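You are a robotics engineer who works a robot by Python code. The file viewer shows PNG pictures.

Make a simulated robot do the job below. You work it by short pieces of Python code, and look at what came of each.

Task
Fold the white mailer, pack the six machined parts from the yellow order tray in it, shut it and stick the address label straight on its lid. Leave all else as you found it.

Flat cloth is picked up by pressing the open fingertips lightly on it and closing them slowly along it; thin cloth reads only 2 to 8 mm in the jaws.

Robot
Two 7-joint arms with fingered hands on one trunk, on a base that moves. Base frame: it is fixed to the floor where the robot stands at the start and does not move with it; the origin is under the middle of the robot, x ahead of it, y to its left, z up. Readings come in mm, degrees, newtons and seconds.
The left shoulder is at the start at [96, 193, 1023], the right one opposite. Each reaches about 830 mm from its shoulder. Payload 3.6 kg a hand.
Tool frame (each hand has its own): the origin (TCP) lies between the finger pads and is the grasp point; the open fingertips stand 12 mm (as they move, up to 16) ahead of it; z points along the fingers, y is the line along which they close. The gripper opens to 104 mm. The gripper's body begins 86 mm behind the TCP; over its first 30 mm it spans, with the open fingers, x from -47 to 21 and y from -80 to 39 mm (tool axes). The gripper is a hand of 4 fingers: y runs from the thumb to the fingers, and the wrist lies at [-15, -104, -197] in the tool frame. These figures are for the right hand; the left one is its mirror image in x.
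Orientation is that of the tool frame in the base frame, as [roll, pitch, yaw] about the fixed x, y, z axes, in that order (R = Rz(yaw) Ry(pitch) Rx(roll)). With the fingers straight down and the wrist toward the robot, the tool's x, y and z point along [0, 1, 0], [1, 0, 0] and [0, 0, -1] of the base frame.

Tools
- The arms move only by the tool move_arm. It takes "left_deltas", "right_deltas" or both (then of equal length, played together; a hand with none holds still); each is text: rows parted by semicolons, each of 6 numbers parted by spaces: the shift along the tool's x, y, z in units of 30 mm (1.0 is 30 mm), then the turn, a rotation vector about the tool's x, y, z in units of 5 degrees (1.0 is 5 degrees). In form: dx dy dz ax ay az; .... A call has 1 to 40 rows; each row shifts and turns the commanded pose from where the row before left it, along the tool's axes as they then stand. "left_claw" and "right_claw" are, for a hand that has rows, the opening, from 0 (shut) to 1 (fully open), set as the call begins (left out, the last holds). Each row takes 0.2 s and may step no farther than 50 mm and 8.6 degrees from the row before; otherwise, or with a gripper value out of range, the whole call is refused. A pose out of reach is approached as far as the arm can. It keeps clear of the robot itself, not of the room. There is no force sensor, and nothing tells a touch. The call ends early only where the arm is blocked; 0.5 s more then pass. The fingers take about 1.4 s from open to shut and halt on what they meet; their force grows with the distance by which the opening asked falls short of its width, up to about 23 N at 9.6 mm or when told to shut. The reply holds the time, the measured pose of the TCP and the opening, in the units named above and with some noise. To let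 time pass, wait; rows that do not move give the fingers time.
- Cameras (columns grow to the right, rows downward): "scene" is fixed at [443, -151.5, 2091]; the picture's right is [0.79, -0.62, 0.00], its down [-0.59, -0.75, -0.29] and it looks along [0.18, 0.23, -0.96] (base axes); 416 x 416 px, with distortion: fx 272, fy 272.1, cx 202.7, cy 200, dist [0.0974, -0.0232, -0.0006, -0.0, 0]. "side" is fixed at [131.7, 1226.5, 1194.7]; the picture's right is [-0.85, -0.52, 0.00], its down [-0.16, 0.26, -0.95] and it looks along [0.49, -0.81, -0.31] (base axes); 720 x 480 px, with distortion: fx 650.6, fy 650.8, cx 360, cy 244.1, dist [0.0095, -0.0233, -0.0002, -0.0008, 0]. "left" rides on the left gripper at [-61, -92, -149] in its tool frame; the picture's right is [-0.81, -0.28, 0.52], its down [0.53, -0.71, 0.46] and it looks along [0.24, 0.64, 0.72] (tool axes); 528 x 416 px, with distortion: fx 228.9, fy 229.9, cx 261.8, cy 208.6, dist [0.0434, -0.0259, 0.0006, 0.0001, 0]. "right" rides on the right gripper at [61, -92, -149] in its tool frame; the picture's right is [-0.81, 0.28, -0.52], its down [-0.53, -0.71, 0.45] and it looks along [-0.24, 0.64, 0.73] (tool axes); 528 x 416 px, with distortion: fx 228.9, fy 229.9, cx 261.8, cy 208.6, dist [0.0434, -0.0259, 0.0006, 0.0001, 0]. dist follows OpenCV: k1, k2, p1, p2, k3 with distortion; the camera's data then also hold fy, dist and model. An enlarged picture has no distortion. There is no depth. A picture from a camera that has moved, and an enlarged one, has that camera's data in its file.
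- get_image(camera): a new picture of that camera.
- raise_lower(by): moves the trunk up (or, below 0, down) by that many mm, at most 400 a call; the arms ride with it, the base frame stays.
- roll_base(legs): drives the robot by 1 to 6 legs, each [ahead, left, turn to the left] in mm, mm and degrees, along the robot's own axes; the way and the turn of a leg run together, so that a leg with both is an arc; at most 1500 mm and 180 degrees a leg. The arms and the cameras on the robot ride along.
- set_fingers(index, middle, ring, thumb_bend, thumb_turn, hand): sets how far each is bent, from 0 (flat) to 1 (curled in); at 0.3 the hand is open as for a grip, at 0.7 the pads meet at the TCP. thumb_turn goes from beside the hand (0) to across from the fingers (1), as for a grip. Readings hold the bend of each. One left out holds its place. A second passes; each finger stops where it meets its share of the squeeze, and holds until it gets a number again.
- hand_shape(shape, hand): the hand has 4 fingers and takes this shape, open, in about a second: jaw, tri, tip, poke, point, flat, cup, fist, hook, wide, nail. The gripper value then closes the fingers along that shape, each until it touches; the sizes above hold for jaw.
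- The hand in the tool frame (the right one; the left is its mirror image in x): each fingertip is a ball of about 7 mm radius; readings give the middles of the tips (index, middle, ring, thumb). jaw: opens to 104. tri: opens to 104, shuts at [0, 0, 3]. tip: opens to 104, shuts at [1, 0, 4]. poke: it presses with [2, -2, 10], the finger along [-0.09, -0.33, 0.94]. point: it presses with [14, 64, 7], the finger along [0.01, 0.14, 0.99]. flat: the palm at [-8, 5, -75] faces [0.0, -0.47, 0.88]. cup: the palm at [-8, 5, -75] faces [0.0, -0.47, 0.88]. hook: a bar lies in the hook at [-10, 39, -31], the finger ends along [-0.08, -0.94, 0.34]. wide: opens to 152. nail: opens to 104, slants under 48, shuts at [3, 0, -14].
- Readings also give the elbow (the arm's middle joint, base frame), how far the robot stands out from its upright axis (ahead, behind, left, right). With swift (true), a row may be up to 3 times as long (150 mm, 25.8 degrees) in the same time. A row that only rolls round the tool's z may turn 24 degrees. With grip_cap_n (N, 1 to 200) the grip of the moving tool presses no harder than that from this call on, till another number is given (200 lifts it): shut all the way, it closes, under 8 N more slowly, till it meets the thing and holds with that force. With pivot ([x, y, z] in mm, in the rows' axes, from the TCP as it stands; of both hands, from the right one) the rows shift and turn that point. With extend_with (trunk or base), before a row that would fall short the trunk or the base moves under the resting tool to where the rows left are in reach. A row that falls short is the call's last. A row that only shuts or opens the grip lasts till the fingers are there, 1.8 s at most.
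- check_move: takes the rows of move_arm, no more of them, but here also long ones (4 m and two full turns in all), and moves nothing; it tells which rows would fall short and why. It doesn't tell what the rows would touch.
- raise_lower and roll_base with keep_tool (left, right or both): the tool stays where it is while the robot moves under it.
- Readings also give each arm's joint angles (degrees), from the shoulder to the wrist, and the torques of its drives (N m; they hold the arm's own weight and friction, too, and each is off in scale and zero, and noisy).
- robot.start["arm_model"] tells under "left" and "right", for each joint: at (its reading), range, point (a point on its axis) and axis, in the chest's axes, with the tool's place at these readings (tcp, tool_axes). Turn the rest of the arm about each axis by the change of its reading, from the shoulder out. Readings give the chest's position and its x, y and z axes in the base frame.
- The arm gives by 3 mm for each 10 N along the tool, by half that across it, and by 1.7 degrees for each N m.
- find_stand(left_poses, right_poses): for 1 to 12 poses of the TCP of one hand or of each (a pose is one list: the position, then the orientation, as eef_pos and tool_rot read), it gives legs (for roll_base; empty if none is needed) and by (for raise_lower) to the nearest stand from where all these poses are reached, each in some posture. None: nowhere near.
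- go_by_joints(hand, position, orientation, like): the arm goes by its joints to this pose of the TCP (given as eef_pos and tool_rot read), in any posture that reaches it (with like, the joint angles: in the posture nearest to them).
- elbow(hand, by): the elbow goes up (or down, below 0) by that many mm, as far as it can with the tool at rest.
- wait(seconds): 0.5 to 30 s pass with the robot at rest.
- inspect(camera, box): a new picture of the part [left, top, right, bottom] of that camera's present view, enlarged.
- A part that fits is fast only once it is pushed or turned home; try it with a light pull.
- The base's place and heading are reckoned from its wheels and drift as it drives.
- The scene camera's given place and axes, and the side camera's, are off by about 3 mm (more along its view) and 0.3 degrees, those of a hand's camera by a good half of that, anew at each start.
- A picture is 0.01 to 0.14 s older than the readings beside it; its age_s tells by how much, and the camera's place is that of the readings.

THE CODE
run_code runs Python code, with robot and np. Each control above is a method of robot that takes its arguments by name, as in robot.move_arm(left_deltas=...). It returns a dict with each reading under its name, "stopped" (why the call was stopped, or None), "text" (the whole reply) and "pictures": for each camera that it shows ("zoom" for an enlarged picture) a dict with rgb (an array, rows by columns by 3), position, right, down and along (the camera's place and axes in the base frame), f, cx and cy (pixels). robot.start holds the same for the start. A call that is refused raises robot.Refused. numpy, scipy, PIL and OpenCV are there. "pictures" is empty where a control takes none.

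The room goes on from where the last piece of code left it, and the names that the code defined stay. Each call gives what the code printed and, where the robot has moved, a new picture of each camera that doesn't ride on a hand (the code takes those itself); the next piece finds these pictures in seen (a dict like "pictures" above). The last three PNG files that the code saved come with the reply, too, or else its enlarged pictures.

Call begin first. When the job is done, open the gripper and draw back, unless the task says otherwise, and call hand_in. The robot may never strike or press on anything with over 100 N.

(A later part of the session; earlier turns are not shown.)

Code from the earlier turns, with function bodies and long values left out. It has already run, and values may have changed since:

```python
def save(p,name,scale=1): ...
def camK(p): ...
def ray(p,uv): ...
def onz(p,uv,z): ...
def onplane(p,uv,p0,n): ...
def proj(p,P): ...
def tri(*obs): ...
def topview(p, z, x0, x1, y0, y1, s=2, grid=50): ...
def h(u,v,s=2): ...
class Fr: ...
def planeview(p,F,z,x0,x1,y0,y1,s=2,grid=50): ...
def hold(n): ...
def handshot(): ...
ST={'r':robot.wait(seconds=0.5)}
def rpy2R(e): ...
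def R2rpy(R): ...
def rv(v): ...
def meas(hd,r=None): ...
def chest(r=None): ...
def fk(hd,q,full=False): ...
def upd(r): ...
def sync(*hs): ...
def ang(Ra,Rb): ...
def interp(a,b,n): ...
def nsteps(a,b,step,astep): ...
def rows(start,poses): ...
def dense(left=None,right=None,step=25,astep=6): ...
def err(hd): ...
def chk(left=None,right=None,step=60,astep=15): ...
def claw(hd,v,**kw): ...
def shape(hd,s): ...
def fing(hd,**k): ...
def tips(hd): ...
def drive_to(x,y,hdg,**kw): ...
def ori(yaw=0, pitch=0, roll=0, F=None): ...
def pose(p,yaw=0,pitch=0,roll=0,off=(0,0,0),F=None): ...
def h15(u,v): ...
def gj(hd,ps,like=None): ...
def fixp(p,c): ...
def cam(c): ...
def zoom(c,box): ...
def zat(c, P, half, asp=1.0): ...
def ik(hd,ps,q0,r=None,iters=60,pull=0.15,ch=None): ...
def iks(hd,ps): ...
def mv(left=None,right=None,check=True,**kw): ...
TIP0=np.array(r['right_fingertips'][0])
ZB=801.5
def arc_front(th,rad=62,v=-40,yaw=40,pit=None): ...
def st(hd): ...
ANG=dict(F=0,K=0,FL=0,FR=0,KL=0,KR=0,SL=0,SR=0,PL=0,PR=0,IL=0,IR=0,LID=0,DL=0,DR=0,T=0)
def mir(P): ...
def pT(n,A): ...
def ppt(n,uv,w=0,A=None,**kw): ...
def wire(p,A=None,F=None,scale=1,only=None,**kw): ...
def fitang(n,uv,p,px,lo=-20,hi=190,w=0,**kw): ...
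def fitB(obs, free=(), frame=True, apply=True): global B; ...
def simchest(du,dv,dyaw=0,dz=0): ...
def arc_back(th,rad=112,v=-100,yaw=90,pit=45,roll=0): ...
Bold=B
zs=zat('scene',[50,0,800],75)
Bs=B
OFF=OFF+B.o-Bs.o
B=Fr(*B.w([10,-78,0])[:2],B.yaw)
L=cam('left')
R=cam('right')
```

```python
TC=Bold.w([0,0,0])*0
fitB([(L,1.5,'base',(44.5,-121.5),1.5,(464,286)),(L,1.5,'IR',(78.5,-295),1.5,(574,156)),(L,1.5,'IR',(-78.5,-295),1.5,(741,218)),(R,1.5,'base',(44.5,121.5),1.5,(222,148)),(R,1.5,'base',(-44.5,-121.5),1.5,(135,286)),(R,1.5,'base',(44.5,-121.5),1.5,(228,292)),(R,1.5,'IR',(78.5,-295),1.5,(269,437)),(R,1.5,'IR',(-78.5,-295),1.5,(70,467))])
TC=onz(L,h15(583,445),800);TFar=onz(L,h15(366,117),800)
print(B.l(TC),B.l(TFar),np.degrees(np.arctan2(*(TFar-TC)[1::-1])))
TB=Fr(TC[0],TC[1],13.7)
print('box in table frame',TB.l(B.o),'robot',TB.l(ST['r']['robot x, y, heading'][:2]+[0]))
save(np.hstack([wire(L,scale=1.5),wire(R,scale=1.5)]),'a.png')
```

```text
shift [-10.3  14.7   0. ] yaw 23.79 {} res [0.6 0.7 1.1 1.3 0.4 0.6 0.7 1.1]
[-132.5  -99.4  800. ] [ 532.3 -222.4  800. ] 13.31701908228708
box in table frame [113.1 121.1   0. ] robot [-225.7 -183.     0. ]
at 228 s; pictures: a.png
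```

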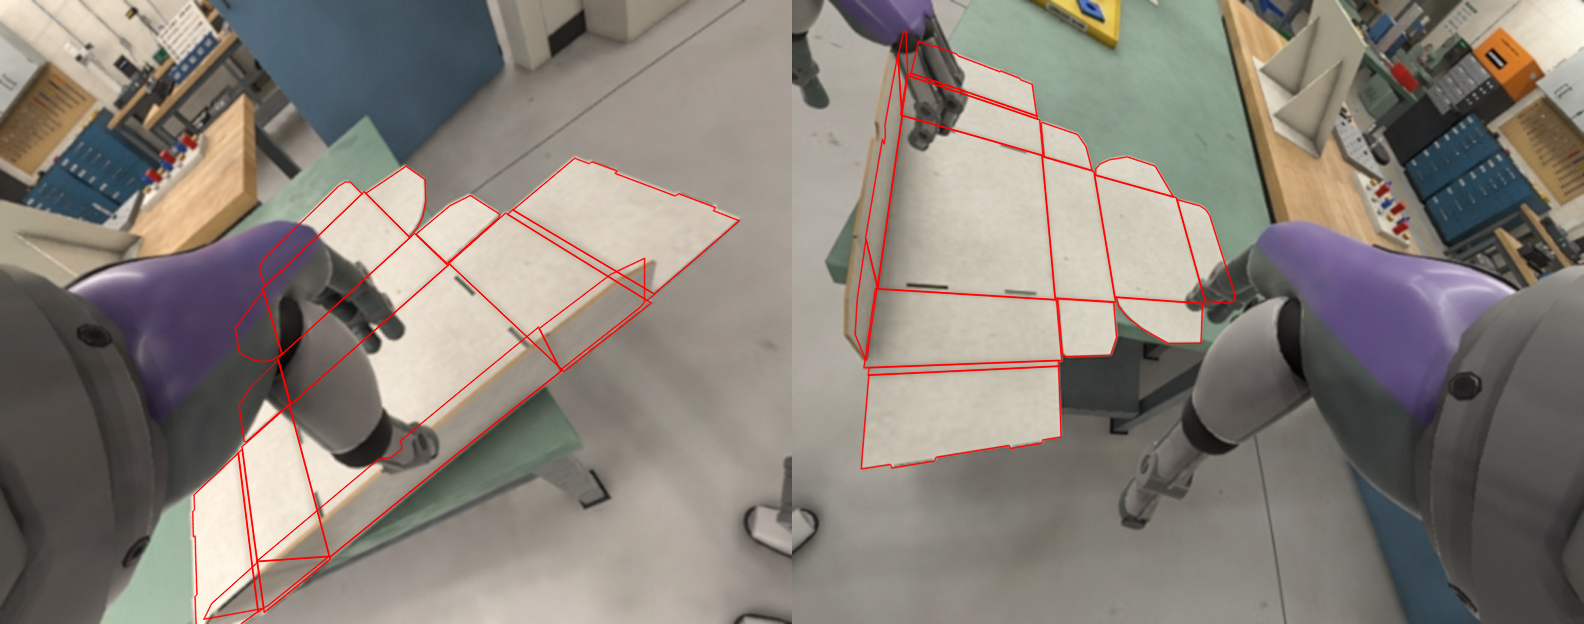

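```python
ANG['F']=86
mv(left=pose([-40,0,950],-15),lc=1)
shape('left','jaw');shape('left','poke');shape('right','poke');r=upd(robot.wait(seconds=1))
PKL=np.array(r['left_fingertips'][0]);PKR=np.array(r['right_fingertips'][0]);print(r['left_fingertips'],r['right_fingertips'])
mv(left=[pose([0,0,900],-25,off=PKL),pose([0,0,820],-25,off=PKL),pose([0,0,808],-25,off=PKL)],right=[pose([110,-255,900],50,off=PKR),pose([110,-255,830],50,off=PKR),pose([110,-255,794],50,off=PKR)],step=20);st('left');st('right')
def rotp(p,a,c=(0,0,0)): return rv([0,0,a])@(np.array(p,float)-c)+c
mv(right=[pose(rotp([89,-255,794],-a),50,off=PKR) for a in range(0,23,2)],step=10);st('left');st('right')
mv(right=[pose(rotp([105,-255,794],-22),50,off=PKR),pose(rotp([105,-255,950],-22),50,off=PKR)])
B=Fr(B.o[0],B.o[1],B.yaw-22)
L=cam('left');R=cam('right');save(np.hstack([wire(L,scale=1.5),wire(R,scale=1.5)]),'a.png')
```

```text
left at [-40.8  -1.  950.5] err [-0.8 -1.   0.5] 0.1 w 96.0 q [ 74  29 -54 126  49 -85  23]
[[-1.9, 0.0, 3.0], [8.9, -3.8, -46.7], [25.1, -7.0, -55.5], [-6.6, -2.6, -41.3]] [[2.0, 0.5, 3.4], [-8.8, -3.7, -46.9], [-25.0, -6.7, -55.2], [5.7, -3.7, -40.9]]
left at [  1.5   0.7 813.8] err [ 0.7 -1.   2.8] 0.4 w 0.1 q [ 66  26 -61 103  46 -63   0]
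right at [ 111.2 -257.9  798.4] err [-0.  -1.3  1. ] 0.5 w 0.3 q [  6  39  10 122  42 -64  -1]
left tips [[0, -1, 811], [2, 10, 861], [5, 26, 869], [-4, -4, 855]] bend [0.71, 0.93, 0.95, 1.0, 1.0] tq [3.6, 0.13, 0.23, -0.09] err [ 0.7 -1.   2.8]
right tips [[110, -256, 795], [115, -266, 845], [126, -279, 854], [104, -257, 839]] bend [0.71, 0.93, 0.95, 1.0, 1.0] tq [5.58, -0.08, 0.77, 0.05] err [-0.  -1.3  1. ]
right at [ -13.6 -272.2  799.6] err [-1.8 -0.8  2.2] 0.4 w 0.3 q [-16  29  13 142  29 -62   2]
left tips [[1, -1, 812], [1, 11, 861], [5, 27, 869], [-4, -4, 855]] bend [0.71, 0.93, 0.95, 1.0, 1.0] tq [3.02, 0.0, 0.22, -0.11] err [ 0.3 -0.5  2.8]
right tips [[-13, -268, 796], [-9, -281, 847], [1, -293, 855], [-20, -271, 840]] bend [0.7, 0.93, 0.95, 1.0, 1.0] tq [5.9, 0.23, 0.47, 0.09] err [-1.8 -0.8  2.2]
right hand would fall short: row 3, 4, 5, 6, 7, 8 (row 3: joint 4 at its end (1 is at the shoulder); short by 17.0 mm and 0.0 degrees; the last pose is in reach with the trunk moved by 100.0 mm; with extend_with the robot looks for a place from which the rows are in reach)
right fingertips at the last pose, as now bent (base frame): [[1000.0, -813.0, 951.0], [1009.0, -823.0, 1002.0], [1023.0, -830.0, 1010.0], [995.0, -818.0, 996.0]]
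Traceback (most recent call last):
  File "code37", line 9, in <module>
    mv(right=[pose(rotp([105,-255,794],-22),50,off=PKR),pose(rotp([105,-255,950],-22),50,off=PKR)])
    ~~^^^^^^^^^^^^^^^^^^^^^^^^^^^^^^^^^^^^^^^^^^^^^^^^^^^^^^^^^^^^^^^^^^^^^^^^^^^^^^^^^^^^^^^^^^^^^
  File "code18", line 9, in mv
    print(t);raise RuntimeError('not in reach')
             ^^^^^^^^^^^^^^^^^^^^^^^^^^^^^^^^^^
RuntimeError: not in reach
at 242 s; pictures: scene, side
```

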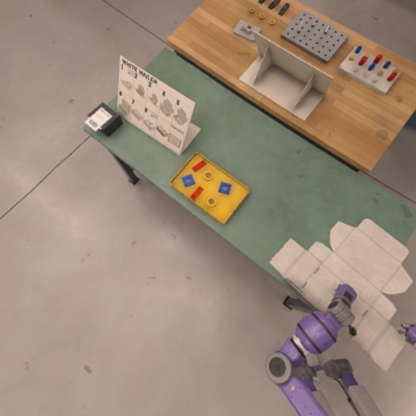

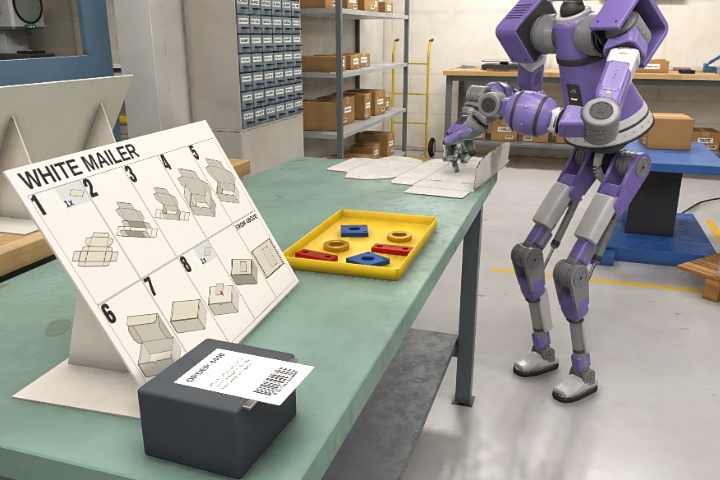

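```python
B=Fr(B.o[0],B.o[1],B.yaw-22)
mv(right=[pose([130,-260,800],72,off=PKR),pose([260,-260,960],90,off=PKR)])
L=cam('left');R=cam('right');save(np.hstack([wire(L,scale=1.5),wire(R,scale=1.5)]),'a.png')
zs=zat('scene',[50,0,800],75);save(wire(zs,scale=2.5),'b.png')
```

```text
right at [ 260.8 -260.5  965.5] err [-1.2  0.   2.1] 0.2 w 0.3 q [ -6  62  44 119  88 -74 -23]
at 245 s; pictures: scene, side, a.png, b.png
```

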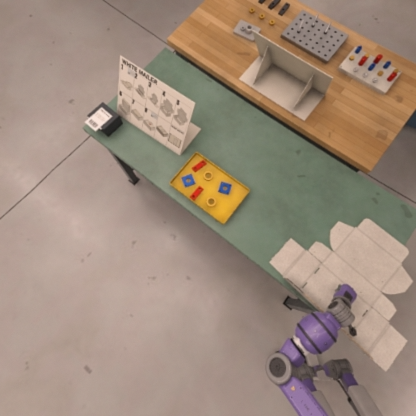

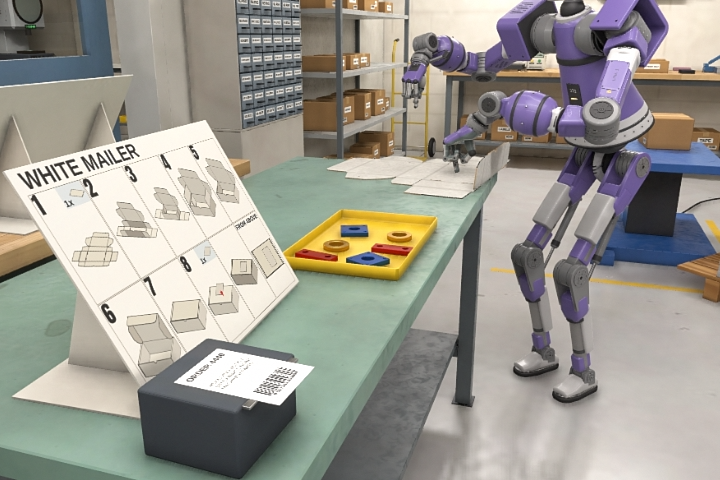

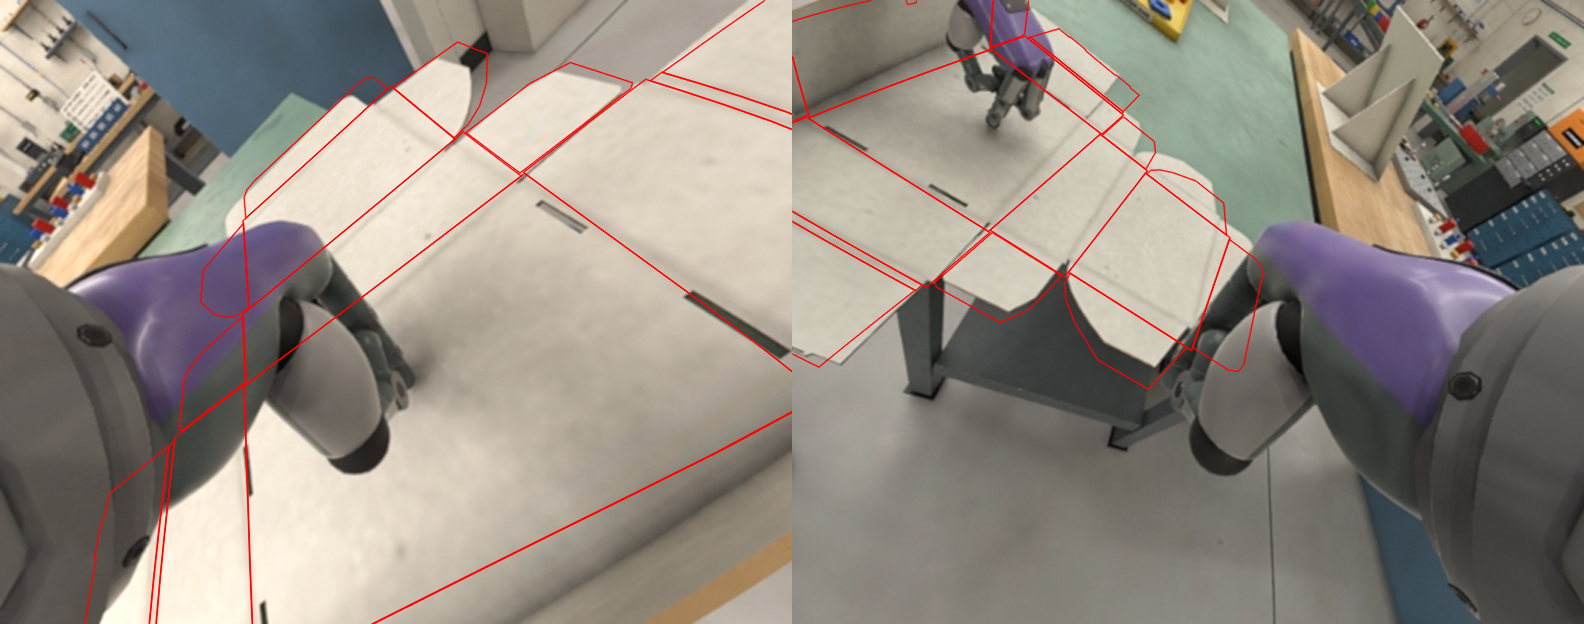

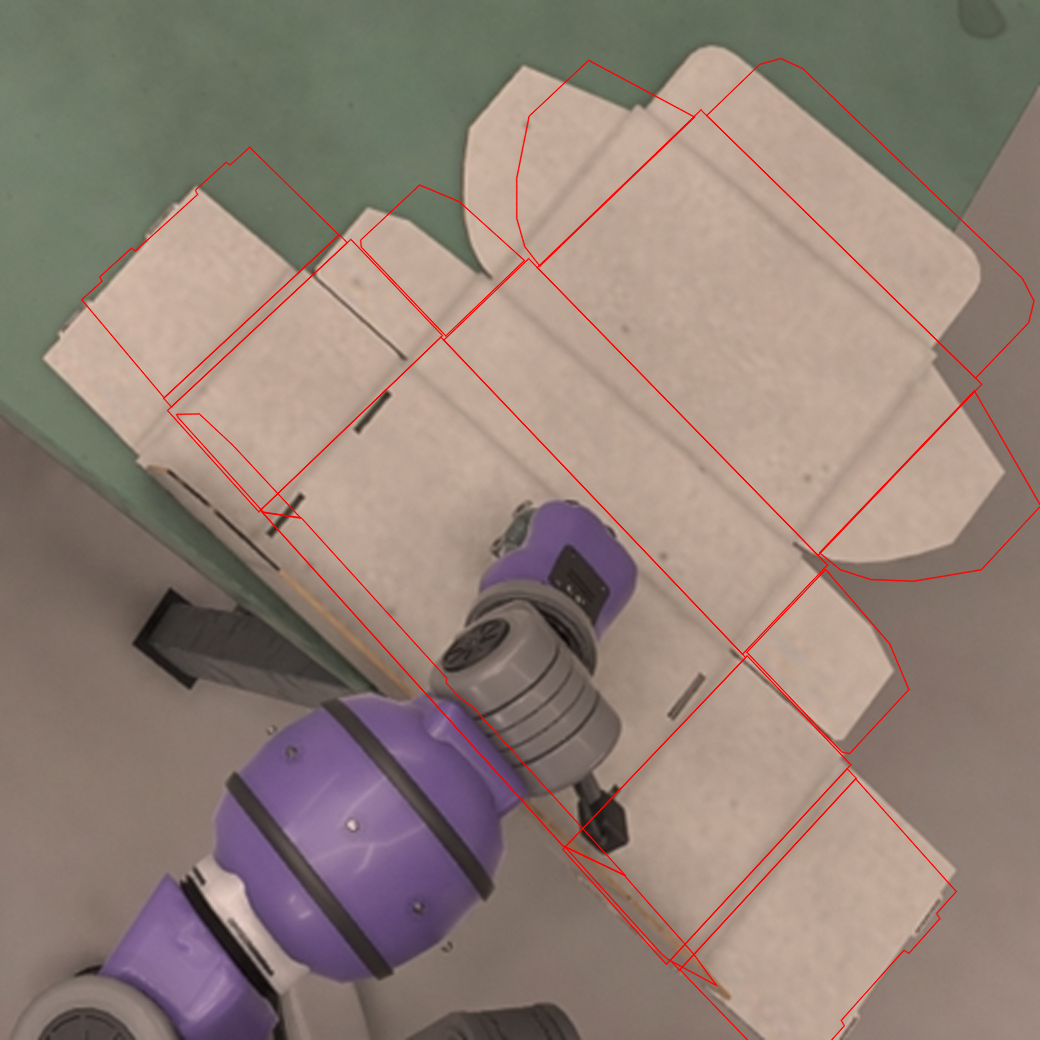

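```python
fitB([(zs,2.5,'base',(44.5,121.5),1.5,(373,412)),(zs,2.5,'base',(-44.5,121.5),1.5,(285,514)),(zs,2.5,'base',(44.5,-121.5),1.5,(687,697)),(zs,2.5,'IR',(78.5,-295),1.5,(955,870)),(zs,2.5,'IL',(78.5,295),1.5,(196,186)),(zs,2.5,'DR',(298,-189),1.5,(1005,472))])
fitB([(L,1.5,'base',(44.5,-121.5),1.5,(561,217)),(R,1.5,'base',(-44.5,-121.5),1.5,(54,138)),(R,1.5,'base',(44.5,-121.5),1.5,(156,195)),(R,1.5,'IR',(78.5,-295),1.5,(48,363)),(R,1.5,'DR',(298,-189),1.5,(364,366))])
print([B.l(TB.w([d,0,800])) for d in (0,100,200,300,400)])
print('robot',B.l(ST['r']['robot x, y, heading'][:2]+[0]),ST['r']['robot x, y, heading'][2]-B.yaw)
def arc_back(th,rad=125,v=-108,yaw=90,pit=None,roll=None):
    t=np.radians(th);p=np.array([84+rad*np.cos(t)+8.5*np.sin(t),v,ZB+rad*np.sin(t)-8.5*np.cos(t)])
    if pit is None: pit=np.interp(th,[0,90],[45,35])
    if roll is None: roll=np.interp(th,[0,125],[0,-60])
    return pose(p,yaw,pit,roll,off=TIP0)
for th in (-10,30,60,90,125):
    print(th);iks('right',arc_back(th))
```

```text
shift [-18.3  -1.4   0. ] yaw 7.21 {} res [0.6 0.4 0.8 1.1 0.4 0.4]
shift [0.1 0.3 0. ] yaw 6.97 {} res [2.  1.1 0.5 0.2 0.8]
[array([ -79.9, -134.1,  800. ]), array([  19.4, -122.4,  800. ]), array([ 118.7, -110.7,  800. ]), array([218.1, -98.9, 800. ]), array([317.4, -87.2, 800. ])]
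robot [-282.6 -342.3    0. ] 53.031416946019846
-10
   [ 29  46 -41  57   7  50  33] margin 55 elbow [  99. -504.  969.]
   [  47   52  -81   57 -138  -56 -163] margin 9 elbow [ 141. -479. 1002.]
30
   [ 15  62 -29  90  17  30  16] margin 54 elbow [ 120. -573. 1038.]
   [  21   66  -39   90 -151  -32 -172] margin 0 elbow [ 135. -566. 1053.]
60
   [ -7  63  -5 113  24  12  -6] margin 31 elbow [  96. -617. 1060.]
   [ -6  68 -10 113  46  16 -25] margin 31 elbow [ 114. -611. 1079.]
   [ -8  60  -2 113  11  12   7] margin 31 elbow [  87. -618. 1052.]
   [ -8  53   3 113 -28  13  42] margin 31 elbow [  62. -620. 1027.]
90
   [-18  49   6 131  16  -4 -21] margin 13 elbow [  25. -644. 1030.]
   [-18  50   6 131   4  -4  -9] margin 13 elbow [  29. -644. 1033.]
   [-18  51   5 131 -17  -4  13] margin 13 elbow [  35. -644. 1038.]
   [ 12  85 -44 131 -76 -38  87] margin 13 elbow [ 160. -585. 1147.]
125
   [-22  34  -2 137 -34  -5  -6] margin 7 elbow [ -54. -648. 1001.]
   [-21  36  -3 137 -49  -7  10] margin 7 elbow [ -45. -649. 1005.]
   [  6  72 -47 137 -77 -46  53] margin 7 elbow [ 129. -597. 1083.]
   [-22  33  -1 137 157   5 163] margin 7 elbow [ -59. -647.  999.]
at 245 s; pictures: none, as the robot has not moved
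```

```python
mv(left=[pose([18,0,825],-3,off=PKL),pose([15,-20,825],-3,off=PKL),pose([15,-20,812],-3,off=PKL),pose([15,-20,804],-3,off=PKL)],step=10);st('left')
shape('right','point');fing('right',index=0.0);upd(robot.wait(seconds=1));print(ST['r']['right_fingertips'])
mv(right=[pose([290,-235,900],90,30,off=TIP0),pose([280,-230,775],90,45,off=TIP0)],step=20)
mv(right=[pose([209,-200,772],90,45,off=TIP0),pose([209,-117,772],90,45,off=TIP0)],step=15);st('right')
R=cam('right');save(wire(R,scale=1.5),'a.png')
```

```text
left at [ 16.5 -18.9 812.8] err [ 1.4 -0.8  5.8] 0.4 w 0.1 q [ 62  24 -61 107  39 -65   9]
left tips [[13, -21, 811], [13, -10, 860], [11, 6, 868], [12, -25, 855]] bend [0.72, 0.93, 0.95, 1.0, 1.0] tq [1.95, 0.3, -0.66, -0.13] err [ 1.4 -0.8  5.8]
[0.07, 1.0, 1.0, 1.0, 0.87] [[11.7, 88.7, -16.8], [-9.9, -6.8, -57.1], [-25.6, -10.6, -62.6], [18.2, 31.0, -26.6]]
[[11.8, 95.5, -25.4], [-9.9, -6.8, -57.1], [-25.6, -10.6, -62.6], [18.2, 31.0, -26.6]]
right at [ 290.7 -281.9  688.1] err [-1.2 -1.3  1.4] 0.2 w 50.0 q [  36   34   29   19  111  -89 -129]
right at [ 220.1 -167.5  683.4] err [-0.8  0.1 -0.3] 0.2 w 50.0 q [  24   16   26   58  108  -69 -115]
right tips [[208, -118, 769], [230, -213, 719], [246, -219, 720], [202, -164, 724]] bend [0.0, 1.0, 1.0, 1.0, 0.87] tq [5.52, 0.81, -0.26, 0.12] err [-0.8  0.1 -0.3]
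at 257 s; pictures: scene, side, a.png
```

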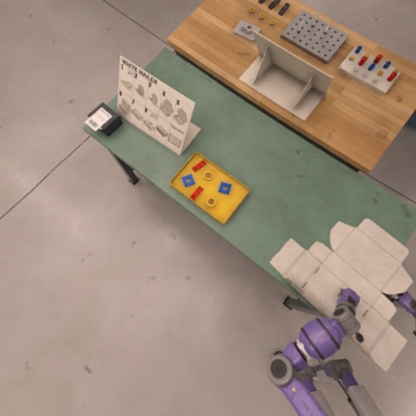

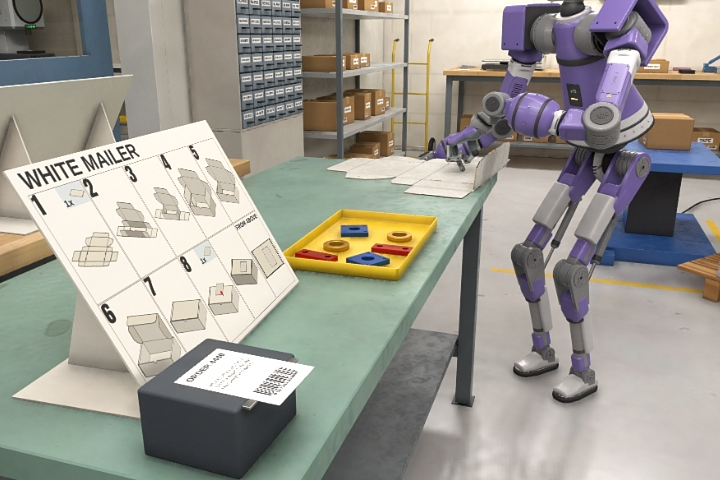

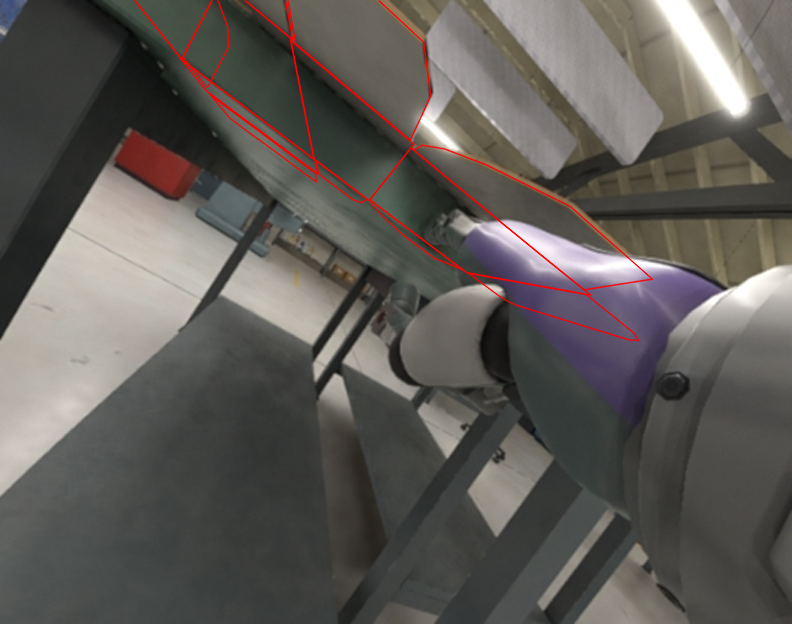

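```python
def vb(th): return np.interp(th,[8,25],[-114,-95])
mv(right=[arc_back(t,v=vb(t)) for t in [-4,0,4,8,12,16,20,25,30,35,40,45]],step=10);st('right');st('left')
z1=zat('side',[120,0,900],70,1.5);save(wire(z1,scale=1.5,K=42),'a.png')
R=cam('right');L=cam('left');save(np.hstack([wire(L,scale=1.5,K=42),wire(R,scale=1.5,K=42)]),'b.png')
```

```text
right at [ 219.5 -152.9  811.1] err [-0.7  0.2  0.5] 0.4 w 49.5 q [ 10  17  24 102  94 -53 -98]
right tips [[177, -95, 880], [214, -195, 851], [228, -201, 859], [188, -146, 842]] bend [0.0, 1.0, 1.0, 1.0, 0.87] tq [7.18, 1.22, -0.44, 0.06] err [-0.7  0.2  0.5]
left tips [[6, -23, 812], [12, -10, 857], [10, 6, 866], [12, -25, 852]] bend [0.75, 0.93, 0.95, 1.0, 1.0] tq [3.11, -0.23, 0.47, -0.1] err [ 0.2 -1.2  3.4]
at 262 s; pictures: scene, side, a.png, b.png
```

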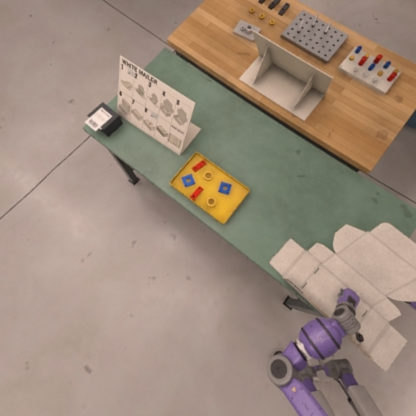

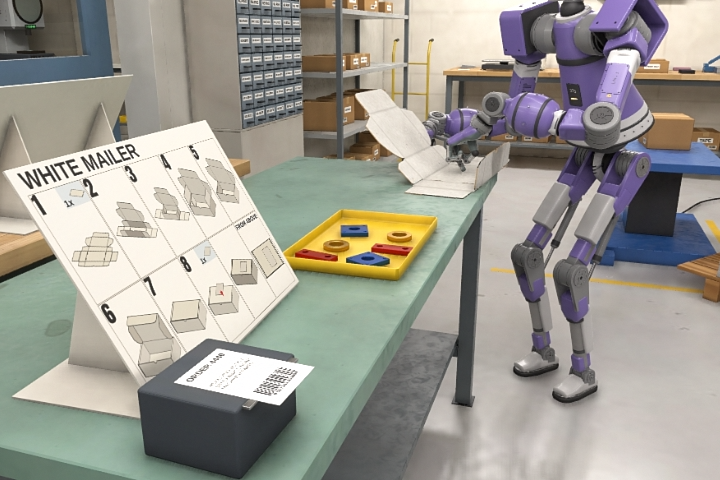

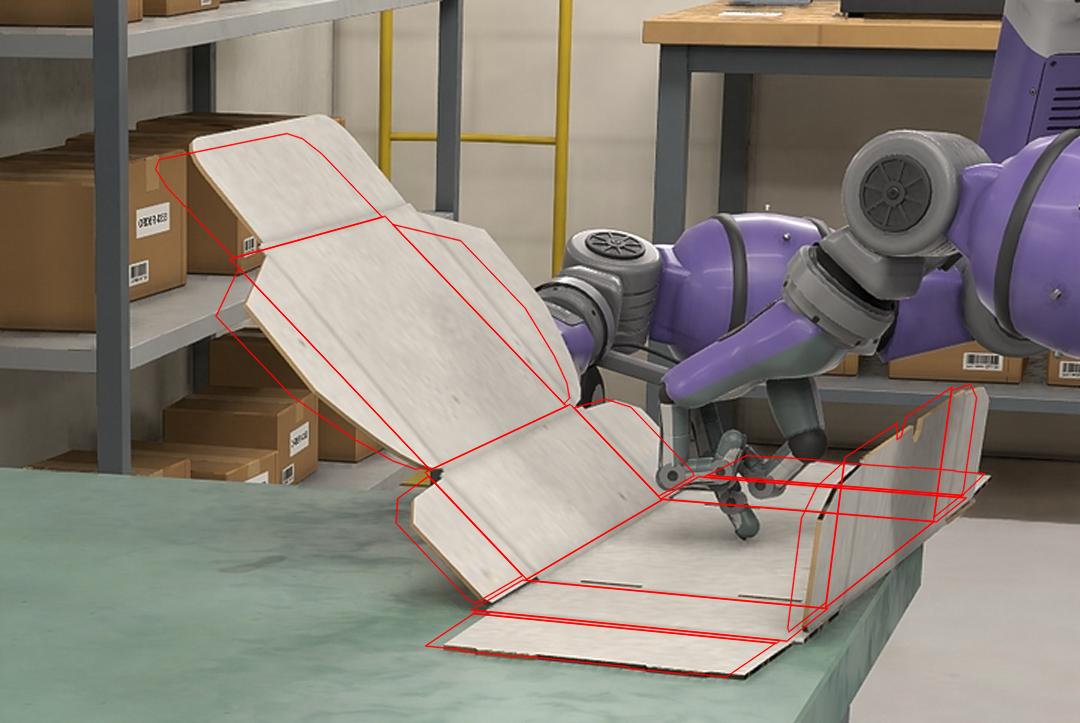

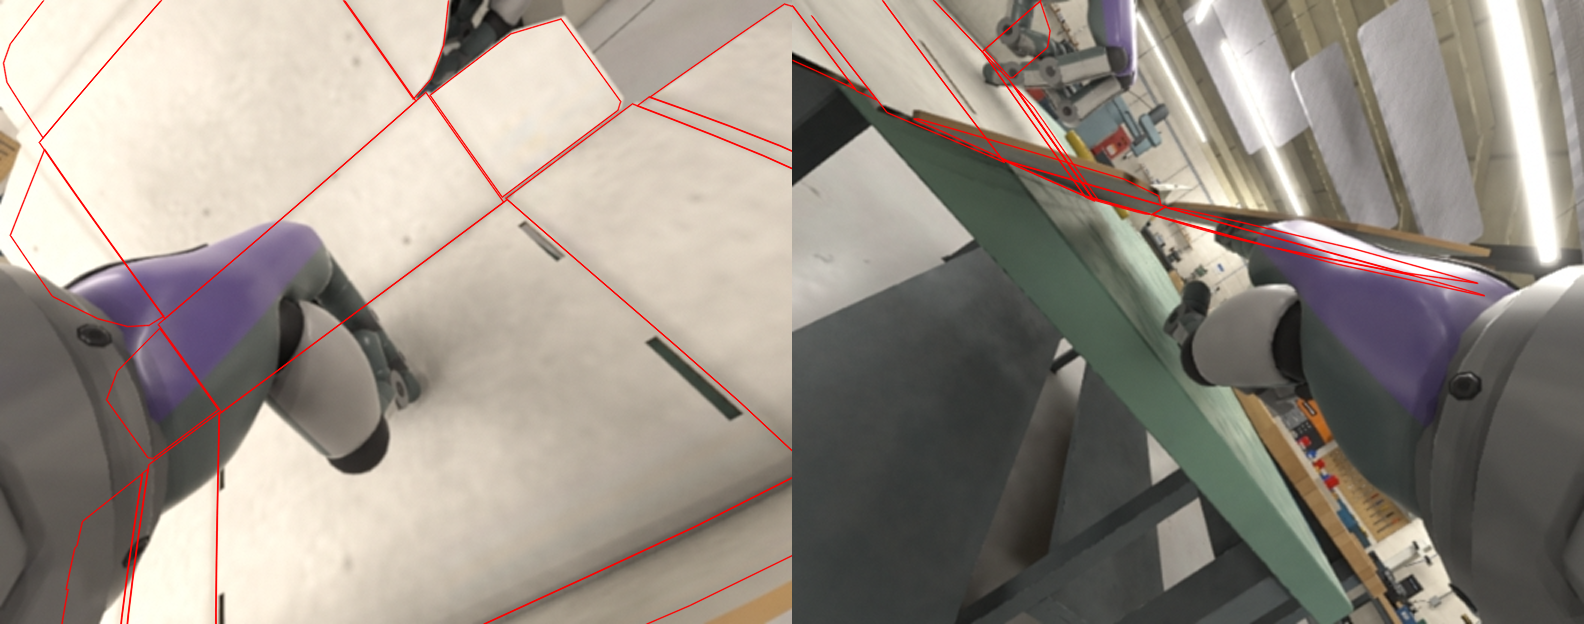

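```python
mv(right=[arc_back(t,v=-95) for t in range(50,91,5)],step=10);st('right');st('left')
z1=zat('side',[80,0,930],80,1.5);save(wire(z1,scale=1.5,K=88),'a.png')
R=cam('right');L=cam('left');save(np.hstack([wire(L,scale=1.5,K=88),wire(R,scale=1.5,K=88)]),'b.png')
```

```text
right at [ 152.5 -160.2  880. ] err [-2.2 -0.1  2.4] 0.3 w 50.0 q [ -6  13  20 131  72 -40 -95]
right tips [[90, -96, 925], [130, -199, 918], [140, -205, 930], [112, -150, 897]] bend [0.0, 1.0, 1.0, 1.0, 0.87] tq [6.56, 0.67, 0.51, 0.03] err [-2.2 -0.1  2.4]
left tips [[6, -23, 812], [12, -10, 858], [10, 6, 866], [12, -25, 852]] bend [0.74, 0.93, 0.95, 1.0, 1.0] tq [2.78, -0.04, 0.32, -0.11] err [ 0.4 -1.4  3.8]
at 267 s; pictures: scene, side, a.png, b.png
```

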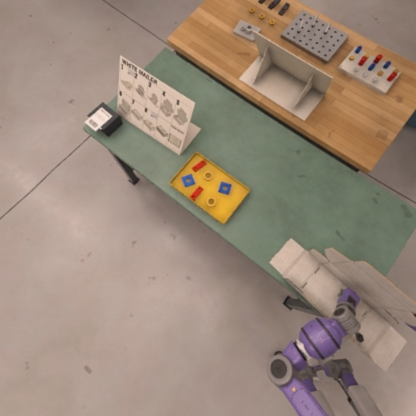

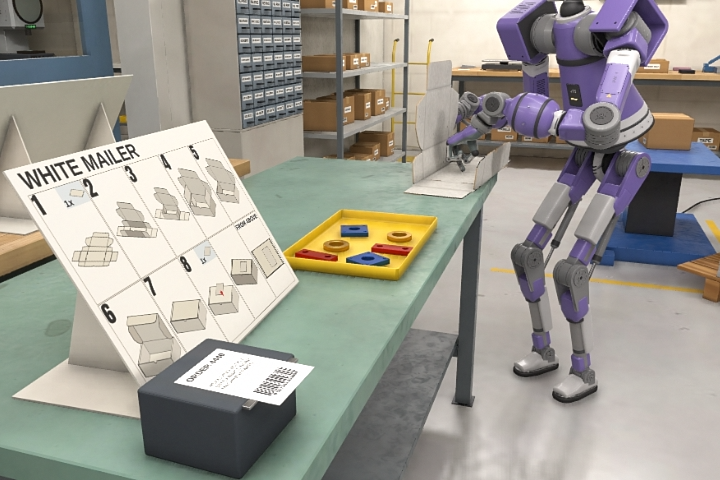

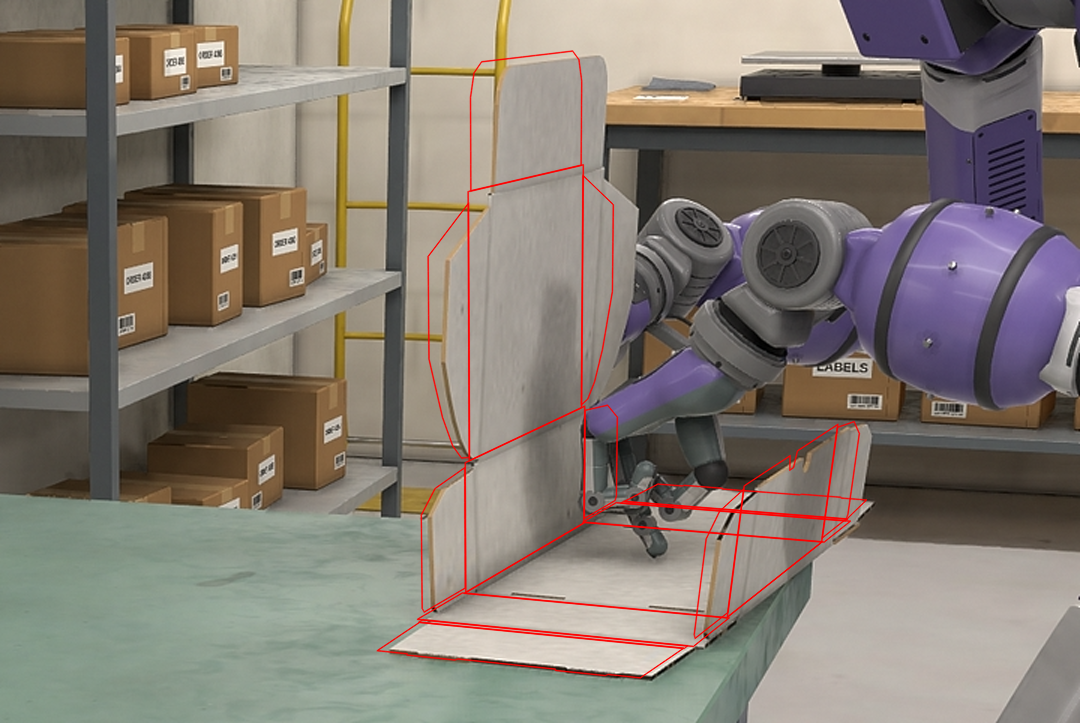

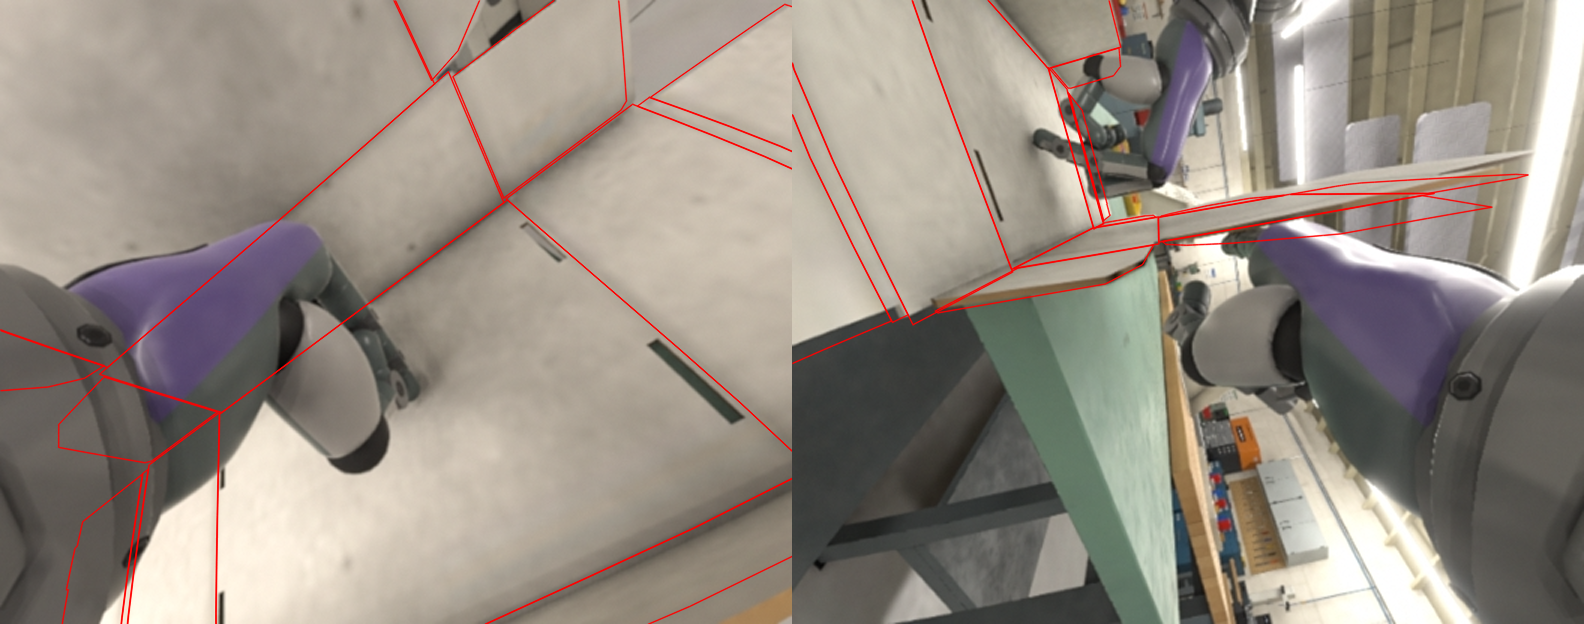

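```python
mv(right=[arc_back(t,v=-95,rad=115) for t in range(85,44,-10)],step=10)
z1=zat('side',[80,0,930],80,1.5);save(wire(z1,scale=1.5,K=60),'a.png')
mv(left=[pose([0,-20,930],-3,off=PKL),pose([-10,150,940],0)])
shape('left','jaw');claw('left',0.85)
mv(left=[pose([-5,245,900],0),pose([-5,245,825],0)]);mv(left=pose([-5,245,809],0),step=8);st('left')
L=cam('left');save(wire(L,scale=1.5,K=60),'b.png')
```

```text
right at [ 212.5 -153.4  805.2] err [-0.6 -0.4  1.7] 0.2 w 52.4 q [   8   19   21  102   97  -49 -100]
left at [-11.5 149.6 940.8] err [-1.5 -0.4  0.8] 0.2 w 0.1 q [ 78  33 -46  96  64 -75  -8]
left width 88.3 [0.36, 0.36, 0.36, 0.38, 0.98]
left at [ -5.9 243.6 825.2] err [-0.9 -1.4  0.2] 0.2 w 86.4 q [ 77  24 -45  60  69 -62 -38]
left at [ -5.6 241.7 813.5] err [-0.6 -3.3  4.5] 0.6 w 85.8 q [ 76  24 -44  58  69 -60 -40]
left tips [[45, 235, 810], [45, 253, 811], [46, 268, 815], [-58, 242, 810]] bend [0.36, 0.37, 0.36, 0.38, 0.98] tq [2.45, -0.08, -0.04, -0.11] err [-0.6 -3.3  4.5]
at 278 s; pictures: scene, side, a.png, b.png
```

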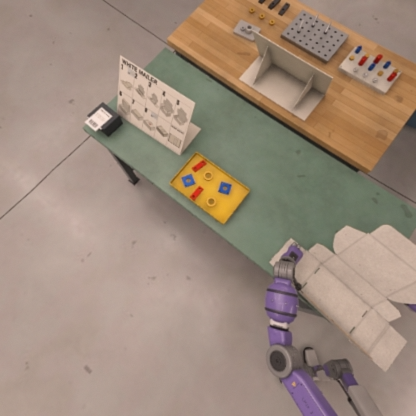

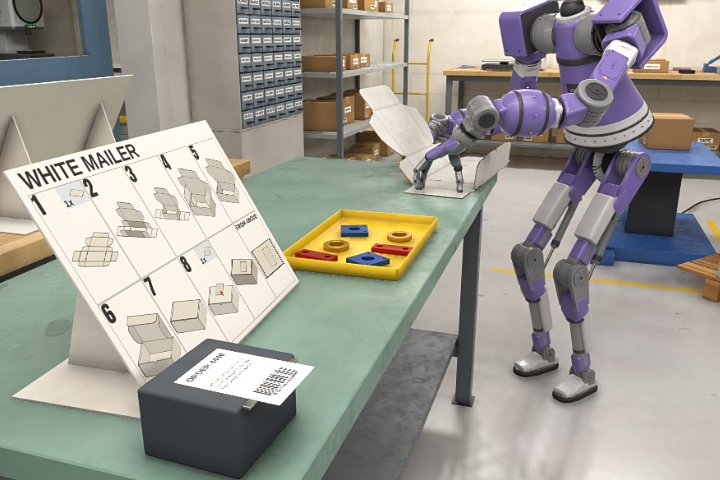

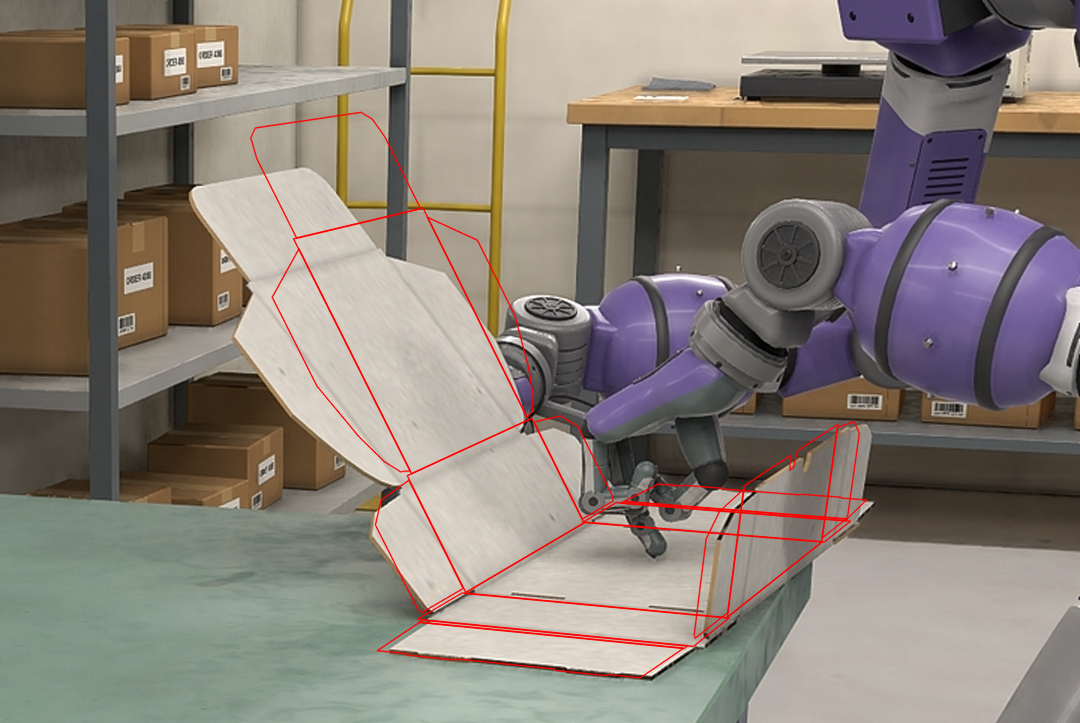

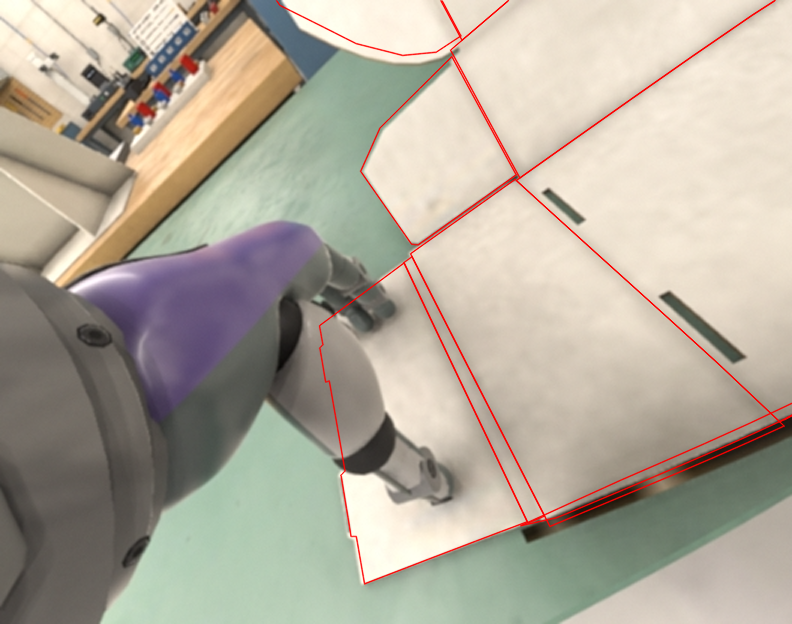

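```python
mv(right=[arc_back(t,v=-95,rad=110) for t in range(50,101,5)],step=10);st('right');st('left')
z0=zat('side',[60,0,930],80,1.0)
mv(right=[arc_back(t,v=-95,rad=110) for t in [105,110,115,120,124]],step=10);st('right')
z1=zat('side',[60,0,930],80,1.0);L1=cam('left')
mv(right=[arc_back(t,v=-95,rad=110) for t in range(118,65,-8)],step=10)
z2=zat('side',[60,0,930],80,1.0);L2=cam('left')
save(np.hstack([wire(z0,K=98),wire(z1,K=122),wire(z2,K=86)]),'a.png')
save(np.hstack([wire(L1,scale=1.5,K=122),wire(L2,scale=1.5,K=86)]),'b.png')
```

```text
right at [ 138.3 -161.3  870. ] err [-1.  -1.2  2.2] 0.1 w 49.8 q [  -9   13   16  131   72  -34 -102]
right tips [[74, -96, 910], [113, -200, 906], [122, -206, 919], [97, -151, 883]] bend [0.01, 1.0, 1.0, 1.0, 0.87] tq [7.0, 0.67, 0.55, 0.1] err [-1.  -1.2  2.2]
left tips [[45, 238, 812], [44, 253, 813], [47, 269, 816], [-55, 244, 810]] bend [0.37, 0.38, 0.36, 0.36, 0.99] tq [2.16, -0.08, 0.03, -0.04] err [-0.1 -2.   5.8]
right at [ 100.2 -160.1  870.7] err [-2.8  0.1  2.7] 0.1 w 53.9 q [ -17   15    6  134   70  -19 -117]
right tips [[27, -96, 905], [68, -198, 901], [74, -205, 916], [57, -150, 875]] bend [0.0, 1.0, 1.0, 1.0, 0.87] tq [7.17, 0.34, 0.57, 0.17] err [-2.8  0.1  2.7]
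right at [ 183.5 -157.   845.3] err [-0.7 -0.   3.9] 0.2 w 50.9 q [ -2  22  18 118  88 -37 -97]
at 287 s; pictures: scene, side, b.png
```

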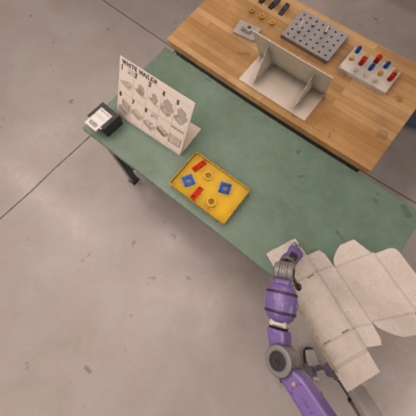

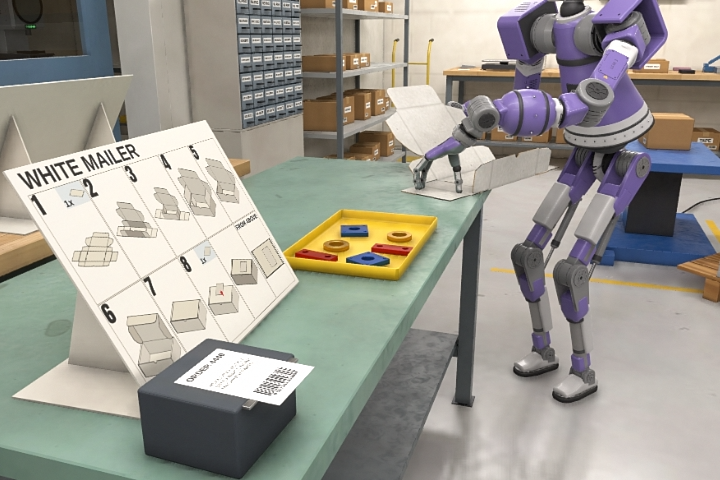

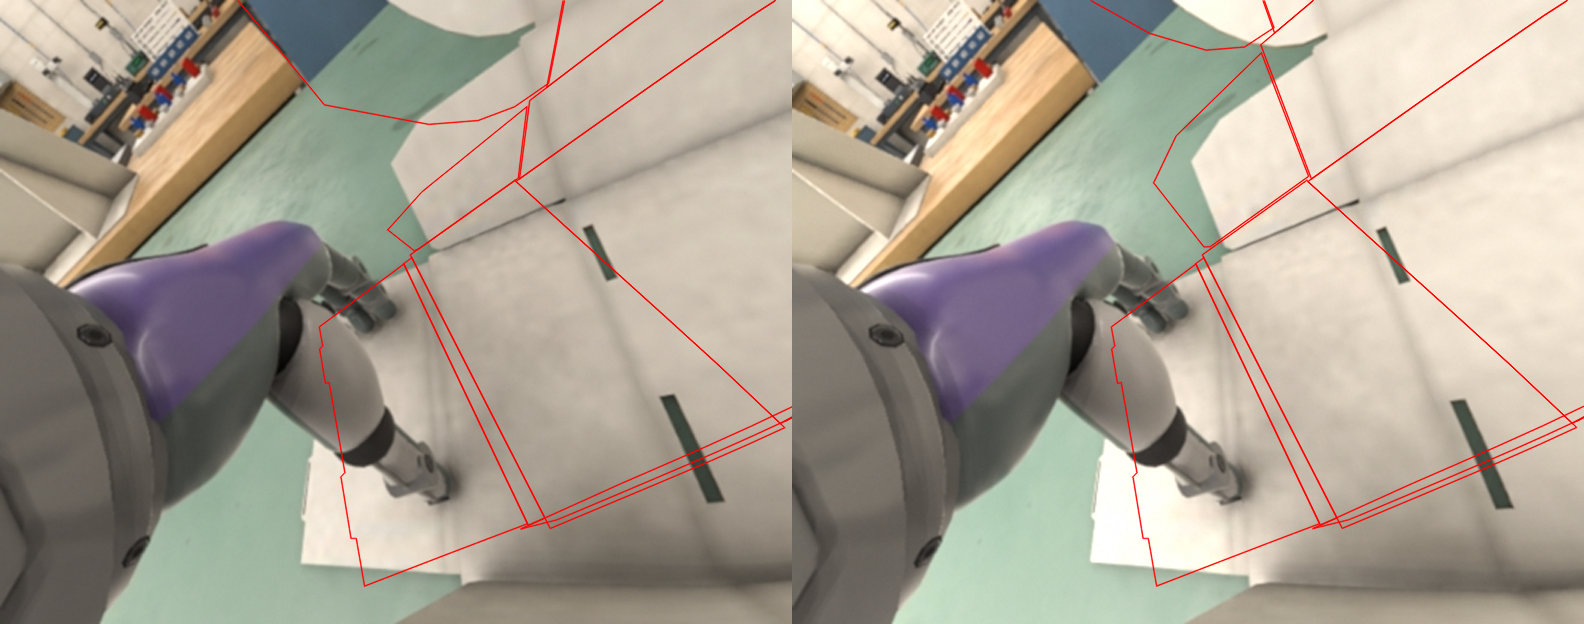

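```python
zs=zat('scene',[-50,0,800],85);save(zs,'a.png',2.5)
R=cam('right');save(R,'b.png',1.5)
z2=zat('side',[-30,0,900],80,1.5);save(z2,'c.png',1.5)
fitB([(L2,1.5,'base',(44.5,121.5),1.5,(601,255)),(L2,1.5,'base',(-44.5,121.5),1.5,(690,455)),(L2,1.5,'IL',(-78.5,295),1.5,(298,563))])
print([B.l(TB.w(d)) for d in ([0,0,800],[200,0,800],[0,200,800])],TB.l(B.o));st('right');st('left')
```

```text
shift [-78.1  25.9   0. ] yaw -11.54 {} res [0.4 0.4 0.3]
[array([  49.1, -152.2,  800. ]), array([230., -67., 800.]), array([-36.2,  28.7, 800. ])] [ 20.5 158.6   0. ]
right tips [[236, -49, 904], [305, -133, 885], [318, -135, 896], [268, -94, 869]] bend [0.0, 1.0, 1.0, 1.0, 0.87] tq [6.31, 0.45, 0.54, 0.17] err [-0.6 -0.2  3.9]
left tips [[50, 240, 811], [45, 254, 813], [41, 271, 816], [-48, 214, 811]] bend [0.37, 0.37, 0.36, 0.35, 0.99] tq [2.08, -0.08, -0.18, -0.03] err [ 0.5 -1.8  5.5]
at 287 s; pictures: a.png, b.png, c.png
```

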